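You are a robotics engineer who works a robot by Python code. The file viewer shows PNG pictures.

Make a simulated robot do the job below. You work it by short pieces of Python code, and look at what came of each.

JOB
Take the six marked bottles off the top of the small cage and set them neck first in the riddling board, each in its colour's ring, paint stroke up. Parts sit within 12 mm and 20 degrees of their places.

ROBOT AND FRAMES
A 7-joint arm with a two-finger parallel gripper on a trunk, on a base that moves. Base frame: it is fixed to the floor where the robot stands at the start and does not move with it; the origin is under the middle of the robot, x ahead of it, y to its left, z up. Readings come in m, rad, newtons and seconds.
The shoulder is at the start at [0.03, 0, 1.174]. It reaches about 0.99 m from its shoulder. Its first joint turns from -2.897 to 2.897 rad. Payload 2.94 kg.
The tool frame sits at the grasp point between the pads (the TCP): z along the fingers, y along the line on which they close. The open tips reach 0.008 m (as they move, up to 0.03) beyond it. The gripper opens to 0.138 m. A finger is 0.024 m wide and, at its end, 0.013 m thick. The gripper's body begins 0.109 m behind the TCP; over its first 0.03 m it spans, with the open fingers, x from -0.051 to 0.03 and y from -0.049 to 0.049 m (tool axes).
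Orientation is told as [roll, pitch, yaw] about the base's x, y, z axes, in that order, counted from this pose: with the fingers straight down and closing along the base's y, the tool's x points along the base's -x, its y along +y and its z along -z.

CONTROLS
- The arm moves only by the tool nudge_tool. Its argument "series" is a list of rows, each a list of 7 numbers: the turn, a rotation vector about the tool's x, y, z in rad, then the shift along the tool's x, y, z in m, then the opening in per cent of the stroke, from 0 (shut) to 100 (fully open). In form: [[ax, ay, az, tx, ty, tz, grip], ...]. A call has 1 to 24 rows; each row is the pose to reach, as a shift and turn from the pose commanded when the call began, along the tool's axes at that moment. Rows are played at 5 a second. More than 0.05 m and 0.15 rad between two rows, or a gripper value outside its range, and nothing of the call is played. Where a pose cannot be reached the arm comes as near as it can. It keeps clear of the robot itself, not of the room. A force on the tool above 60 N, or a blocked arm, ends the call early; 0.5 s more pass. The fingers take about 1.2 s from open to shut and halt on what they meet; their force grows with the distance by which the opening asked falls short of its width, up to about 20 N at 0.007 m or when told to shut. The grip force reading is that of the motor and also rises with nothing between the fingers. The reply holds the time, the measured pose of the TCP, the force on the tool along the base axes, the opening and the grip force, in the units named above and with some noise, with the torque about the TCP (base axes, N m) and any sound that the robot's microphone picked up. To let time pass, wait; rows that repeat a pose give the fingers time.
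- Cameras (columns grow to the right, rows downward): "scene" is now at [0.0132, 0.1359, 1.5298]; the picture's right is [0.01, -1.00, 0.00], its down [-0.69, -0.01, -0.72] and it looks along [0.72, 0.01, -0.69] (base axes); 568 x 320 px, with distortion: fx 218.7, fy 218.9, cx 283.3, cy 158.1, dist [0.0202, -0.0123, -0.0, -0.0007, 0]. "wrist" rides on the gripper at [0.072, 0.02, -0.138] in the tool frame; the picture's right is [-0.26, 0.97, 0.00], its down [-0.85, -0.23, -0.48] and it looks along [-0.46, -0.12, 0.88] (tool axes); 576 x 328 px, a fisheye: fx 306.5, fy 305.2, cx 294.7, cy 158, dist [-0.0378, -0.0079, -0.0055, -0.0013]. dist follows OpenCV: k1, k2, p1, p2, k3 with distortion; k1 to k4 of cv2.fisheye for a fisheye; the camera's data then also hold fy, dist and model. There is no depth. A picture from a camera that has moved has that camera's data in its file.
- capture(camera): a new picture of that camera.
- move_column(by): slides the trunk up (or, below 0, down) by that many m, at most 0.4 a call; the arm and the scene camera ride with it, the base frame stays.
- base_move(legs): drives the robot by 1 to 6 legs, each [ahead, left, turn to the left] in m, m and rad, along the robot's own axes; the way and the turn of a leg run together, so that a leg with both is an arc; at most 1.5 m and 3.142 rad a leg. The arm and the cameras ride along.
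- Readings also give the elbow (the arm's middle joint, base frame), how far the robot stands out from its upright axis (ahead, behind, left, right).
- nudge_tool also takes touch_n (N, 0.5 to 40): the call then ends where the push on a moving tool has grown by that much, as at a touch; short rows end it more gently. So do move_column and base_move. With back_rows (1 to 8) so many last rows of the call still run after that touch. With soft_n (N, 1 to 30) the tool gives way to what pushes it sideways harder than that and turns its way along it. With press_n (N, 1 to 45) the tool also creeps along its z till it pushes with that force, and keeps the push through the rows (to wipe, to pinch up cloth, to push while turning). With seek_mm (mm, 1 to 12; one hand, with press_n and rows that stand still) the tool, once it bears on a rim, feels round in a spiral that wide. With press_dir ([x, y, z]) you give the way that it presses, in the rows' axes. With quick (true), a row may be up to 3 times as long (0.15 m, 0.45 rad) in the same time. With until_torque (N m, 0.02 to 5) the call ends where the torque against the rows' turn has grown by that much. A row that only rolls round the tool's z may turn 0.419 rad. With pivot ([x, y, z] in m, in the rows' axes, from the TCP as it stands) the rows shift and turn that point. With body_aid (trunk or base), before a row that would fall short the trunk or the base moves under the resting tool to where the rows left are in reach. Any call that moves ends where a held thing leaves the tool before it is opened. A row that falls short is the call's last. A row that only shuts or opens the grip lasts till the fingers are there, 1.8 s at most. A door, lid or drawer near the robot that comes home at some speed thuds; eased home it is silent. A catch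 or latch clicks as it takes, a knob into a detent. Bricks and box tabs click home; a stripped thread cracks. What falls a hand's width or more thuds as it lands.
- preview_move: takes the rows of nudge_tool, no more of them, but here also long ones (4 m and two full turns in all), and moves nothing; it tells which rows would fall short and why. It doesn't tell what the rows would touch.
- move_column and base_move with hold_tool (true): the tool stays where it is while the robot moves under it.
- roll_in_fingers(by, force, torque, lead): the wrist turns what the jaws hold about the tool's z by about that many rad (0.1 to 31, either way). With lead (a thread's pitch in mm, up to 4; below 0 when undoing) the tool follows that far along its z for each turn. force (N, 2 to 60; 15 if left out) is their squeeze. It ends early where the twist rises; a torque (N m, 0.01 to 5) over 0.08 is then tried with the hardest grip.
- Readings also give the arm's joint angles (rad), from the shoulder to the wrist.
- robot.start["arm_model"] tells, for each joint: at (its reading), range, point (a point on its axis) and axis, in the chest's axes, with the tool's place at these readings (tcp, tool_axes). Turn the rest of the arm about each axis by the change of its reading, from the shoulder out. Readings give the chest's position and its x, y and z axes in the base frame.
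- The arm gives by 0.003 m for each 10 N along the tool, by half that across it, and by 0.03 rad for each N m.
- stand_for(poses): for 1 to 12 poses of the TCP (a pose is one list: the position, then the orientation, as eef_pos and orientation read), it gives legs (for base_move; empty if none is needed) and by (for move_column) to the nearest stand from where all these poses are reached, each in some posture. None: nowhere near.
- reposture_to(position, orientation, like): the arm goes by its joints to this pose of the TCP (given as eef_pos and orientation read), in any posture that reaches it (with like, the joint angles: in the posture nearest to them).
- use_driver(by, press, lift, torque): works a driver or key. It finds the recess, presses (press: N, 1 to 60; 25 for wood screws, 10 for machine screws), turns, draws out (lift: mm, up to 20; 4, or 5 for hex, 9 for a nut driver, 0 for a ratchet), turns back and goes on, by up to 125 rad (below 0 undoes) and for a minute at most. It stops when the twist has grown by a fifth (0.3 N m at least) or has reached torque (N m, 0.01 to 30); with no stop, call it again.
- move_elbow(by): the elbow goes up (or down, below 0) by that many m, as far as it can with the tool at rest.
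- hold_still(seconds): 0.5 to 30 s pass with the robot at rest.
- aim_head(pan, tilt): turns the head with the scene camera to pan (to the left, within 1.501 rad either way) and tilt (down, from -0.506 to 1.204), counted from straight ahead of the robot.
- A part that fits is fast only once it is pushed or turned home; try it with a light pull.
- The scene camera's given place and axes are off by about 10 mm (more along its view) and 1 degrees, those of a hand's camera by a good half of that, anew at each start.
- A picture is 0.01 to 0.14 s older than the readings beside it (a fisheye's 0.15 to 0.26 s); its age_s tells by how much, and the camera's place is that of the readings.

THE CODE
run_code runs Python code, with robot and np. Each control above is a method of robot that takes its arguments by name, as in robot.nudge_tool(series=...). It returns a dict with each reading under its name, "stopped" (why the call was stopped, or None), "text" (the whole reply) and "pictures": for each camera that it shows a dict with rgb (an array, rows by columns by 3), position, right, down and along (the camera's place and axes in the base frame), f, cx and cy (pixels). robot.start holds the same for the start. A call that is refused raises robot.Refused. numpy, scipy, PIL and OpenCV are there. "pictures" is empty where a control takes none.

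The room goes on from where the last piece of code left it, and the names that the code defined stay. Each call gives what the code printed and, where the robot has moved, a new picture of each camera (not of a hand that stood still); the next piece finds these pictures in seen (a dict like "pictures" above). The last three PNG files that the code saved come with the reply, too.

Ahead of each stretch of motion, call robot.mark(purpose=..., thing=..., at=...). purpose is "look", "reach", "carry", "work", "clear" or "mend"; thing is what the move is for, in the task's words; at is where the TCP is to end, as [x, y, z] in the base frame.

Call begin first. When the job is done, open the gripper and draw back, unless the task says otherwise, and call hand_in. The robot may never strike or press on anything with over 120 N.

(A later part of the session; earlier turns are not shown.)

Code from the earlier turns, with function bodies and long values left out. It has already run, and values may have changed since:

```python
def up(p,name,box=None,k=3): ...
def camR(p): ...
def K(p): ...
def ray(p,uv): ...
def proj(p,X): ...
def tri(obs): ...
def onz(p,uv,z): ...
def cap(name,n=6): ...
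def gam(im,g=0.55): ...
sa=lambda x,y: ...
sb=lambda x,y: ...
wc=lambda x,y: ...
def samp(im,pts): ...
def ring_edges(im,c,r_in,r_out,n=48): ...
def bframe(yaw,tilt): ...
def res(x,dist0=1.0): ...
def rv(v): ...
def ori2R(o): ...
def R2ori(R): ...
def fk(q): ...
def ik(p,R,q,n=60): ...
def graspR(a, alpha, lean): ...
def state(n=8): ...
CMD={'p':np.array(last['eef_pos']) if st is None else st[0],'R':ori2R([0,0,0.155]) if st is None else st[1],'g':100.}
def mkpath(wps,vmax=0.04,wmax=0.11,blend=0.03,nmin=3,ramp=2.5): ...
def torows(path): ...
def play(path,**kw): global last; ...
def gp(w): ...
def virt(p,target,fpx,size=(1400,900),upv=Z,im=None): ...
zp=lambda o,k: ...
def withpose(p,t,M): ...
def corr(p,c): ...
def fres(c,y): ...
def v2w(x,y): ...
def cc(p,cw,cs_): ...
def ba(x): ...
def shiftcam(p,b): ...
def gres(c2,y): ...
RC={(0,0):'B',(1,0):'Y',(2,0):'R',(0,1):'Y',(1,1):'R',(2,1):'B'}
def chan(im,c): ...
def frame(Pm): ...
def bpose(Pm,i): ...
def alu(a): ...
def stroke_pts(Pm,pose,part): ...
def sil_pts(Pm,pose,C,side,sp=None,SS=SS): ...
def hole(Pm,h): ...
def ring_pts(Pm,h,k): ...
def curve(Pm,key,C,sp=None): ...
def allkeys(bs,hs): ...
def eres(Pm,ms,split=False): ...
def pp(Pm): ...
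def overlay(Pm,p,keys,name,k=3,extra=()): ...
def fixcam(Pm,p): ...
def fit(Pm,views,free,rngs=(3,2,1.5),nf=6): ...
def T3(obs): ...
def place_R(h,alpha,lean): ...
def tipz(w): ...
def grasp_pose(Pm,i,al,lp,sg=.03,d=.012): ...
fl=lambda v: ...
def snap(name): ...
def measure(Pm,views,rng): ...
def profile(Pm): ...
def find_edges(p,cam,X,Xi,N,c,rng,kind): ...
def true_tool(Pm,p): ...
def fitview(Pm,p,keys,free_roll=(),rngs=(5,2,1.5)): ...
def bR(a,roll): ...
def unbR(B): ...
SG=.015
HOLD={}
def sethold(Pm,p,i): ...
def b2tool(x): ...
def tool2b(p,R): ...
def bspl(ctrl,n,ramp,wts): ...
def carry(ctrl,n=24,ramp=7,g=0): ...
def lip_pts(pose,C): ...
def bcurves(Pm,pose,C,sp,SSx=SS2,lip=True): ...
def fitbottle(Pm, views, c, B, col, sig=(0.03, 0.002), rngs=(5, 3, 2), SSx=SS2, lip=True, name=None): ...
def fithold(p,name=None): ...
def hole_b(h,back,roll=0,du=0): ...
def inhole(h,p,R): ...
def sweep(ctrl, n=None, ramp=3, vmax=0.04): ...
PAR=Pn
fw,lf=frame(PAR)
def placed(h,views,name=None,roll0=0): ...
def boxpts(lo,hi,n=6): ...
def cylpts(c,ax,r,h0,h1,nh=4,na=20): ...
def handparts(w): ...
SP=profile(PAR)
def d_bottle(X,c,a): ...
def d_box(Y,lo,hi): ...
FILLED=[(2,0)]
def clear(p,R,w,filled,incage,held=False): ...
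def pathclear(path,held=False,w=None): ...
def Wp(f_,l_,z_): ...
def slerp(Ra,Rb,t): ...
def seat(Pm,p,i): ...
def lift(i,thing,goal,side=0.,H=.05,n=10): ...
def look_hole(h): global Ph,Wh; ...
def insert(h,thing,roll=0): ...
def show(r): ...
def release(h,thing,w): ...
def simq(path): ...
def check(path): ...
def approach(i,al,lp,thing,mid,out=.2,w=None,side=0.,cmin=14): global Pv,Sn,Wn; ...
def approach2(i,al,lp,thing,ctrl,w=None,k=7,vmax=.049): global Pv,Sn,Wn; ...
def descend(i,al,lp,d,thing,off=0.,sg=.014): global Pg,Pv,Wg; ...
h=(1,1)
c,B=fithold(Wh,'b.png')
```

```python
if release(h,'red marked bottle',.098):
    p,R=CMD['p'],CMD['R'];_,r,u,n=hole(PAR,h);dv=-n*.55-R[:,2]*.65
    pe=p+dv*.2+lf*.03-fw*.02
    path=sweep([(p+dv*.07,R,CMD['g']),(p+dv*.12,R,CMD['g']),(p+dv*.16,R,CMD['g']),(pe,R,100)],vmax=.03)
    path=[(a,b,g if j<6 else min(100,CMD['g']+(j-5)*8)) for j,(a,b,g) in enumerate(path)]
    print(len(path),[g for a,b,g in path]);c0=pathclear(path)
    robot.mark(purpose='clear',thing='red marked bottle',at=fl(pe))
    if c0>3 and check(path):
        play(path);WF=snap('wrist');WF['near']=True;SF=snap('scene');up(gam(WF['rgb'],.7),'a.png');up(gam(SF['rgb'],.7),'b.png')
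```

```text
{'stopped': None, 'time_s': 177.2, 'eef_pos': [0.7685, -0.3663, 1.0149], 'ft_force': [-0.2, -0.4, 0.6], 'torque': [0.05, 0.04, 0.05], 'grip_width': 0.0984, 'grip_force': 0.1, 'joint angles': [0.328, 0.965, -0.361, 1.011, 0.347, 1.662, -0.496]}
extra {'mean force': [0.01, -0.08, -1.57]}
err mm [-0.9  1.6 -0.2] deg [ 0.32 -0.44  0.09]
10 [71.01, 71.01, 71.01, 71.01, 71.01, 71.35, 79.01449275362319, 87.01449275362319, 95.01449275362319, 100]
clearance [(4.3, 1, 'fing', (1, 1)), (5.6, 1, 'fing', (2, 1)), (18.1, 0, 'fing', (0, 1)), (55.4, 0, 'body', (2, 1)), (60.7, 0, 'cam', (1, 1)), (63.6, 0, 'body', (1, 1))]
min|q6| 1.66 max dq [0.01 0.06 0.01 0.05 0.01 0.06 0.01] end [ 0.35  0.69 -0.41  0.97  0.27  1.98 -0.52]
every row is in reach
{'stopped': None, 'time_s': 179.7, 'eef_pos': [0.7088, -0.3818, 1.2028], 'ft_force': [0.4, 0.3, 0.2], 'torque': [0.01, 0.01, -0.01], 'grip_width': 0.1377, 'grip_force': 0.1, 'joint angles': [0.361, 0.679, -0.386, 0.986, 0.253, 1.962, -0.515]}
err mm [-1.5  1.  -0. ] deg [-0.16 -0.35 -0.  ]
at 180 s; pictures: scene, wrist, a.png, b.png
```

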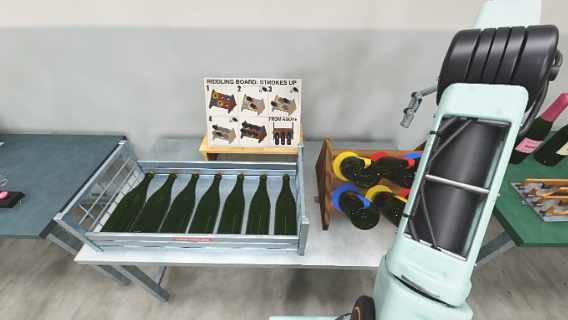

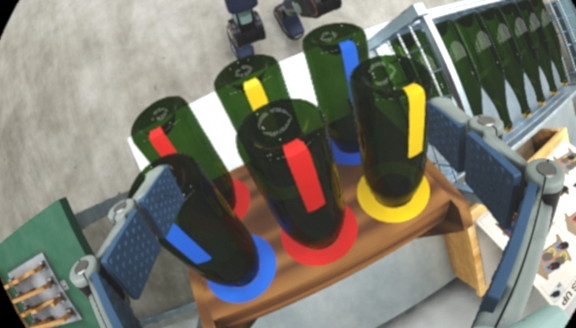

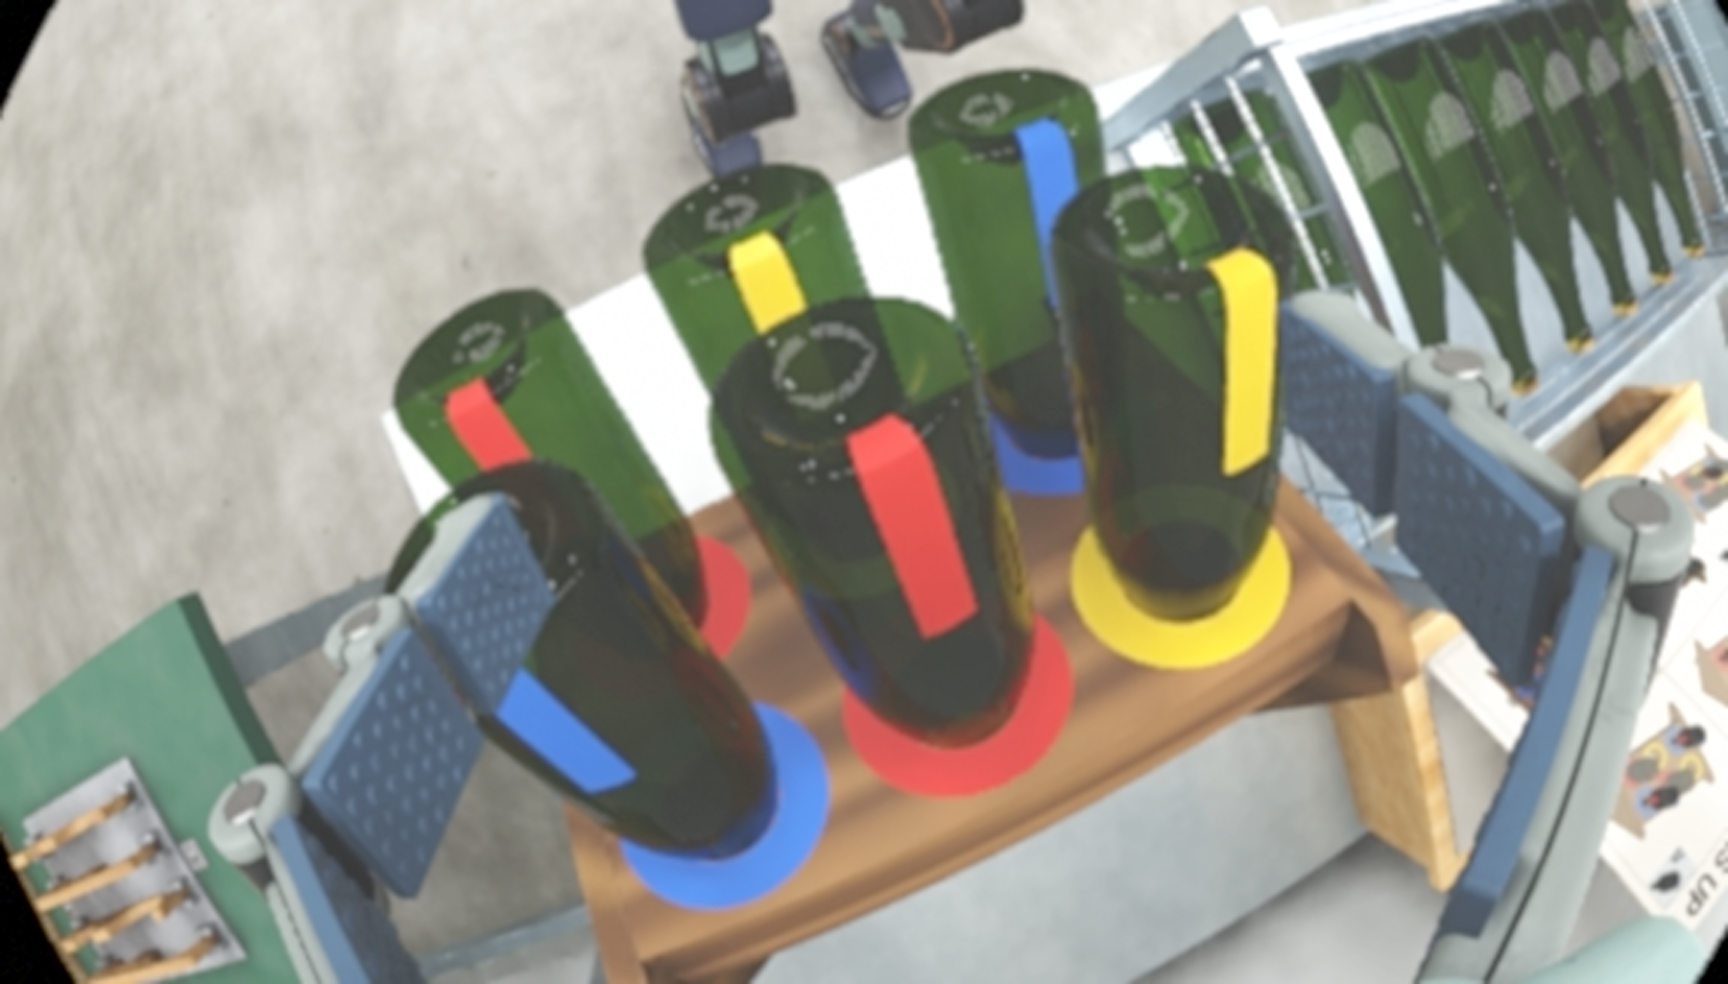

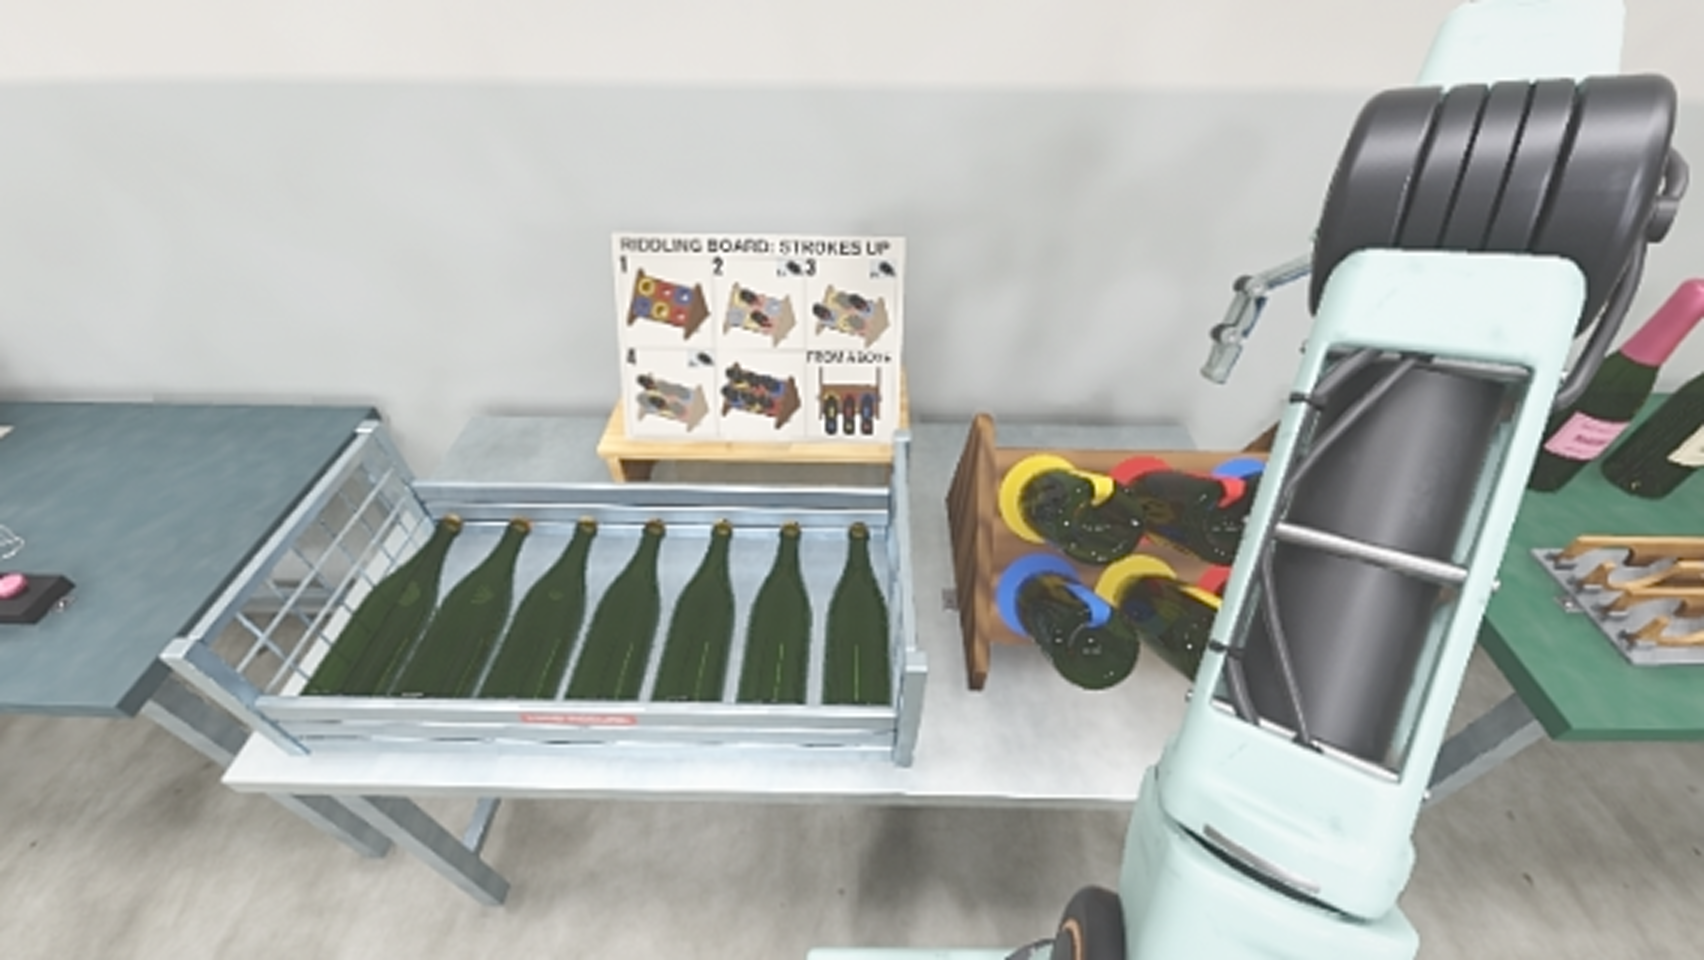

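```python
PF=fitview(PAR,WF,[('ri',h,1) for h in RC],rngs=(2,1.5));cam=fixcam(PF,WF);ex=[]
for h in RC:
    placed(h,[(WF,cam)])
    C,r,u,n=hole(PAR,h);pose=(C-n*(.101+SG),n,0.)
    ex+=[cv[0] for k,cv in bcurves(PAR,pose,cam['position'],SP,np.arange(-.075,.1,.006),False)]+[cylpts(pose[0]-n*.078,n,.042,0,0,1,30)]
overlay(PF,WF,[('ri',h,1) for h in RC],'a.png',extra=ex)
print(clear(*true_tool(PF,WF),.138,FILLED,[])[:3])
```

```text
fit 48 0.08 [-0.0025  0.0002  0.001  -0.0007  0.0011  0.0005] roll [-38.6  47.2 -11.3 -64.5  24.7  69.6] s [0.6478 0.6482 0.6477 0.648  0.648  0.6476]
bottle fit 14 0.16 [ 0.58 -1.04  1.49] [0.4 0.2 1.2]
(0, 0) balance pt [ -0.2   1.2 -99.6] axis [-0.026  0.018  0.999] roll -1.8
bottle fit 6 0.38 [ 0.   -0.28  0.93] [-0.   1.3 -0.5]
(1, 0) balance pt [  -1.3   -0.5 -100. ] axis [-0.016  0.005  1.   ] roll -0.8
bottle fit 12 0.32 [ 0.84 -0.21 -0.21] [-0.1 -0.6 -0.6]
(2, 0) balance pt [   0.6   -0.6 -100.1] axis [0.004 0.004 1.   ] roll -0.7
bottle fit 42 0.13 [-0.58  0.7   0.41] [-0.1  2.2 -3.7]
(0, 1) balance pt [  -2.2   -3.7 -100.1] axis [-0.007 -0.012  1.   ] roll 0.2
bottle fit 54 0.27 [-3.03  0.71 -0.06] [ 1.9  0.4 -3.6]
(1, 1) balance pt [ -0.4  -3.6 -98.1] axis [ 0.001 -0.012  1.   ] roll 3.1
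bottle fit 66 0.16 [ 5.4   1.25 -0.71] [-1.1 -0.2 -1.1]
(2, 1) balance pt [   0.2   -1.1 -101.1] axis [ 0.011 -0.022  1.   ] roll -4.8
[(74.2, 'fing', (2, 1)), (91.5, 'fing', (1, 1)), (115.6, 'fing', (0, 1))]
at 180 s; pictures: a.png
```

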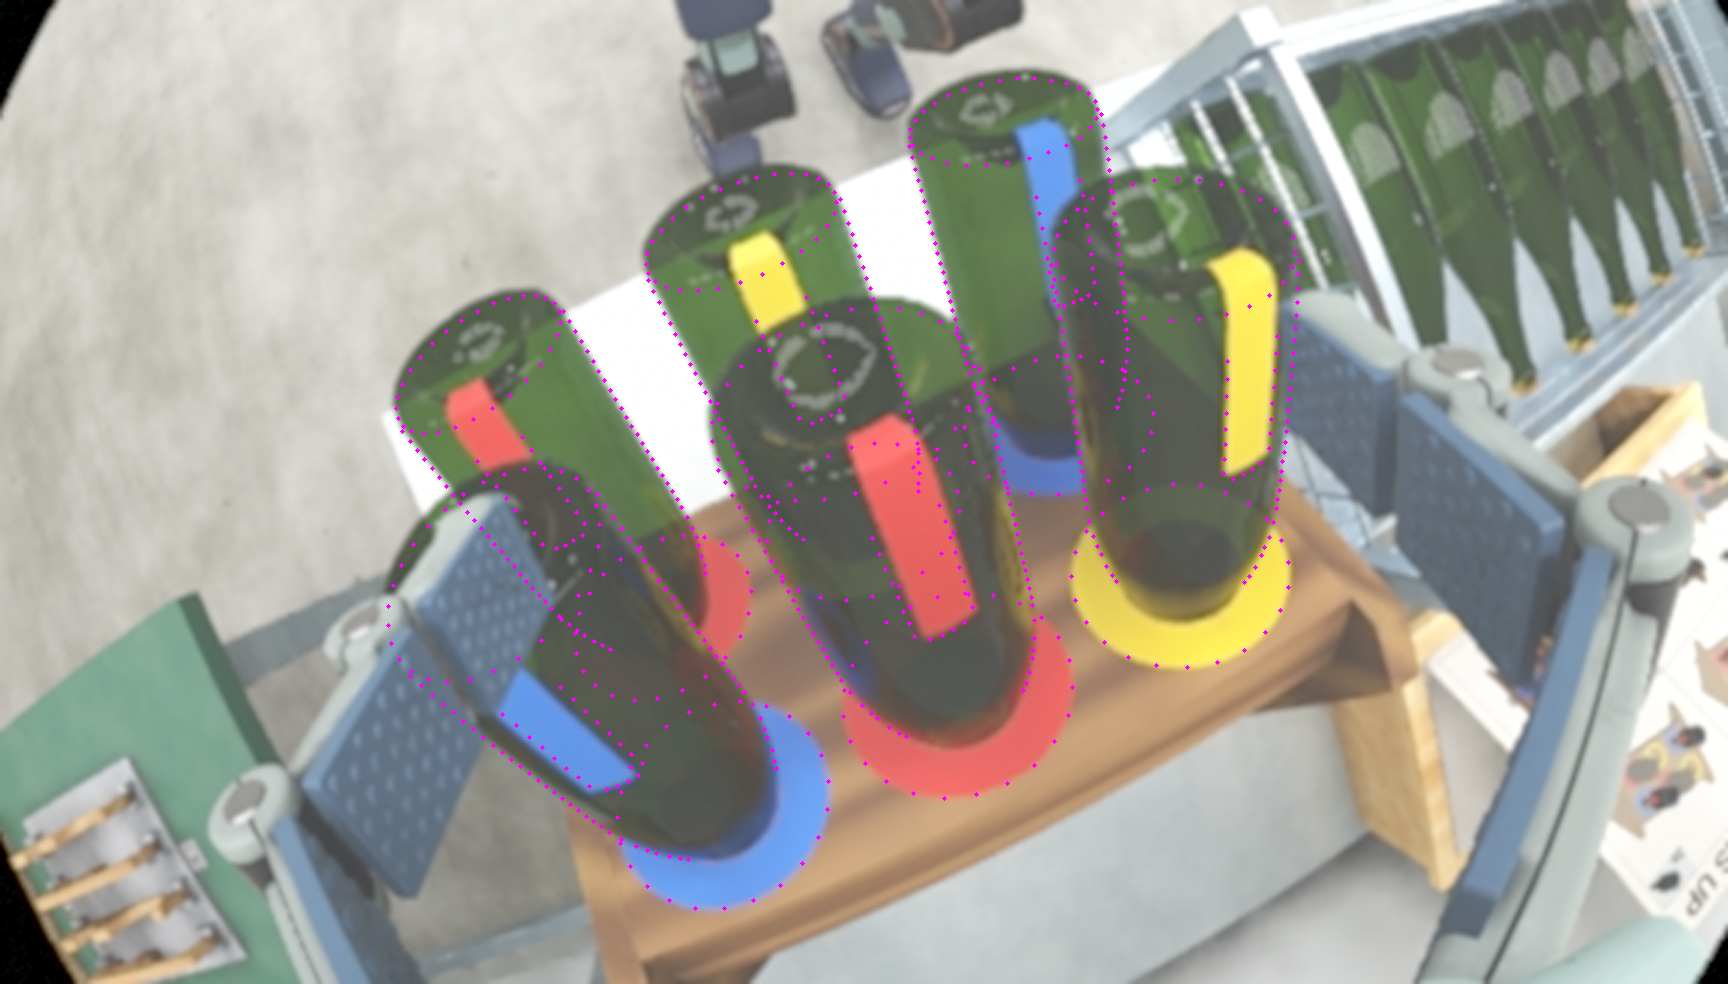

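Request:
hand_in()

```text
Handed in.
```

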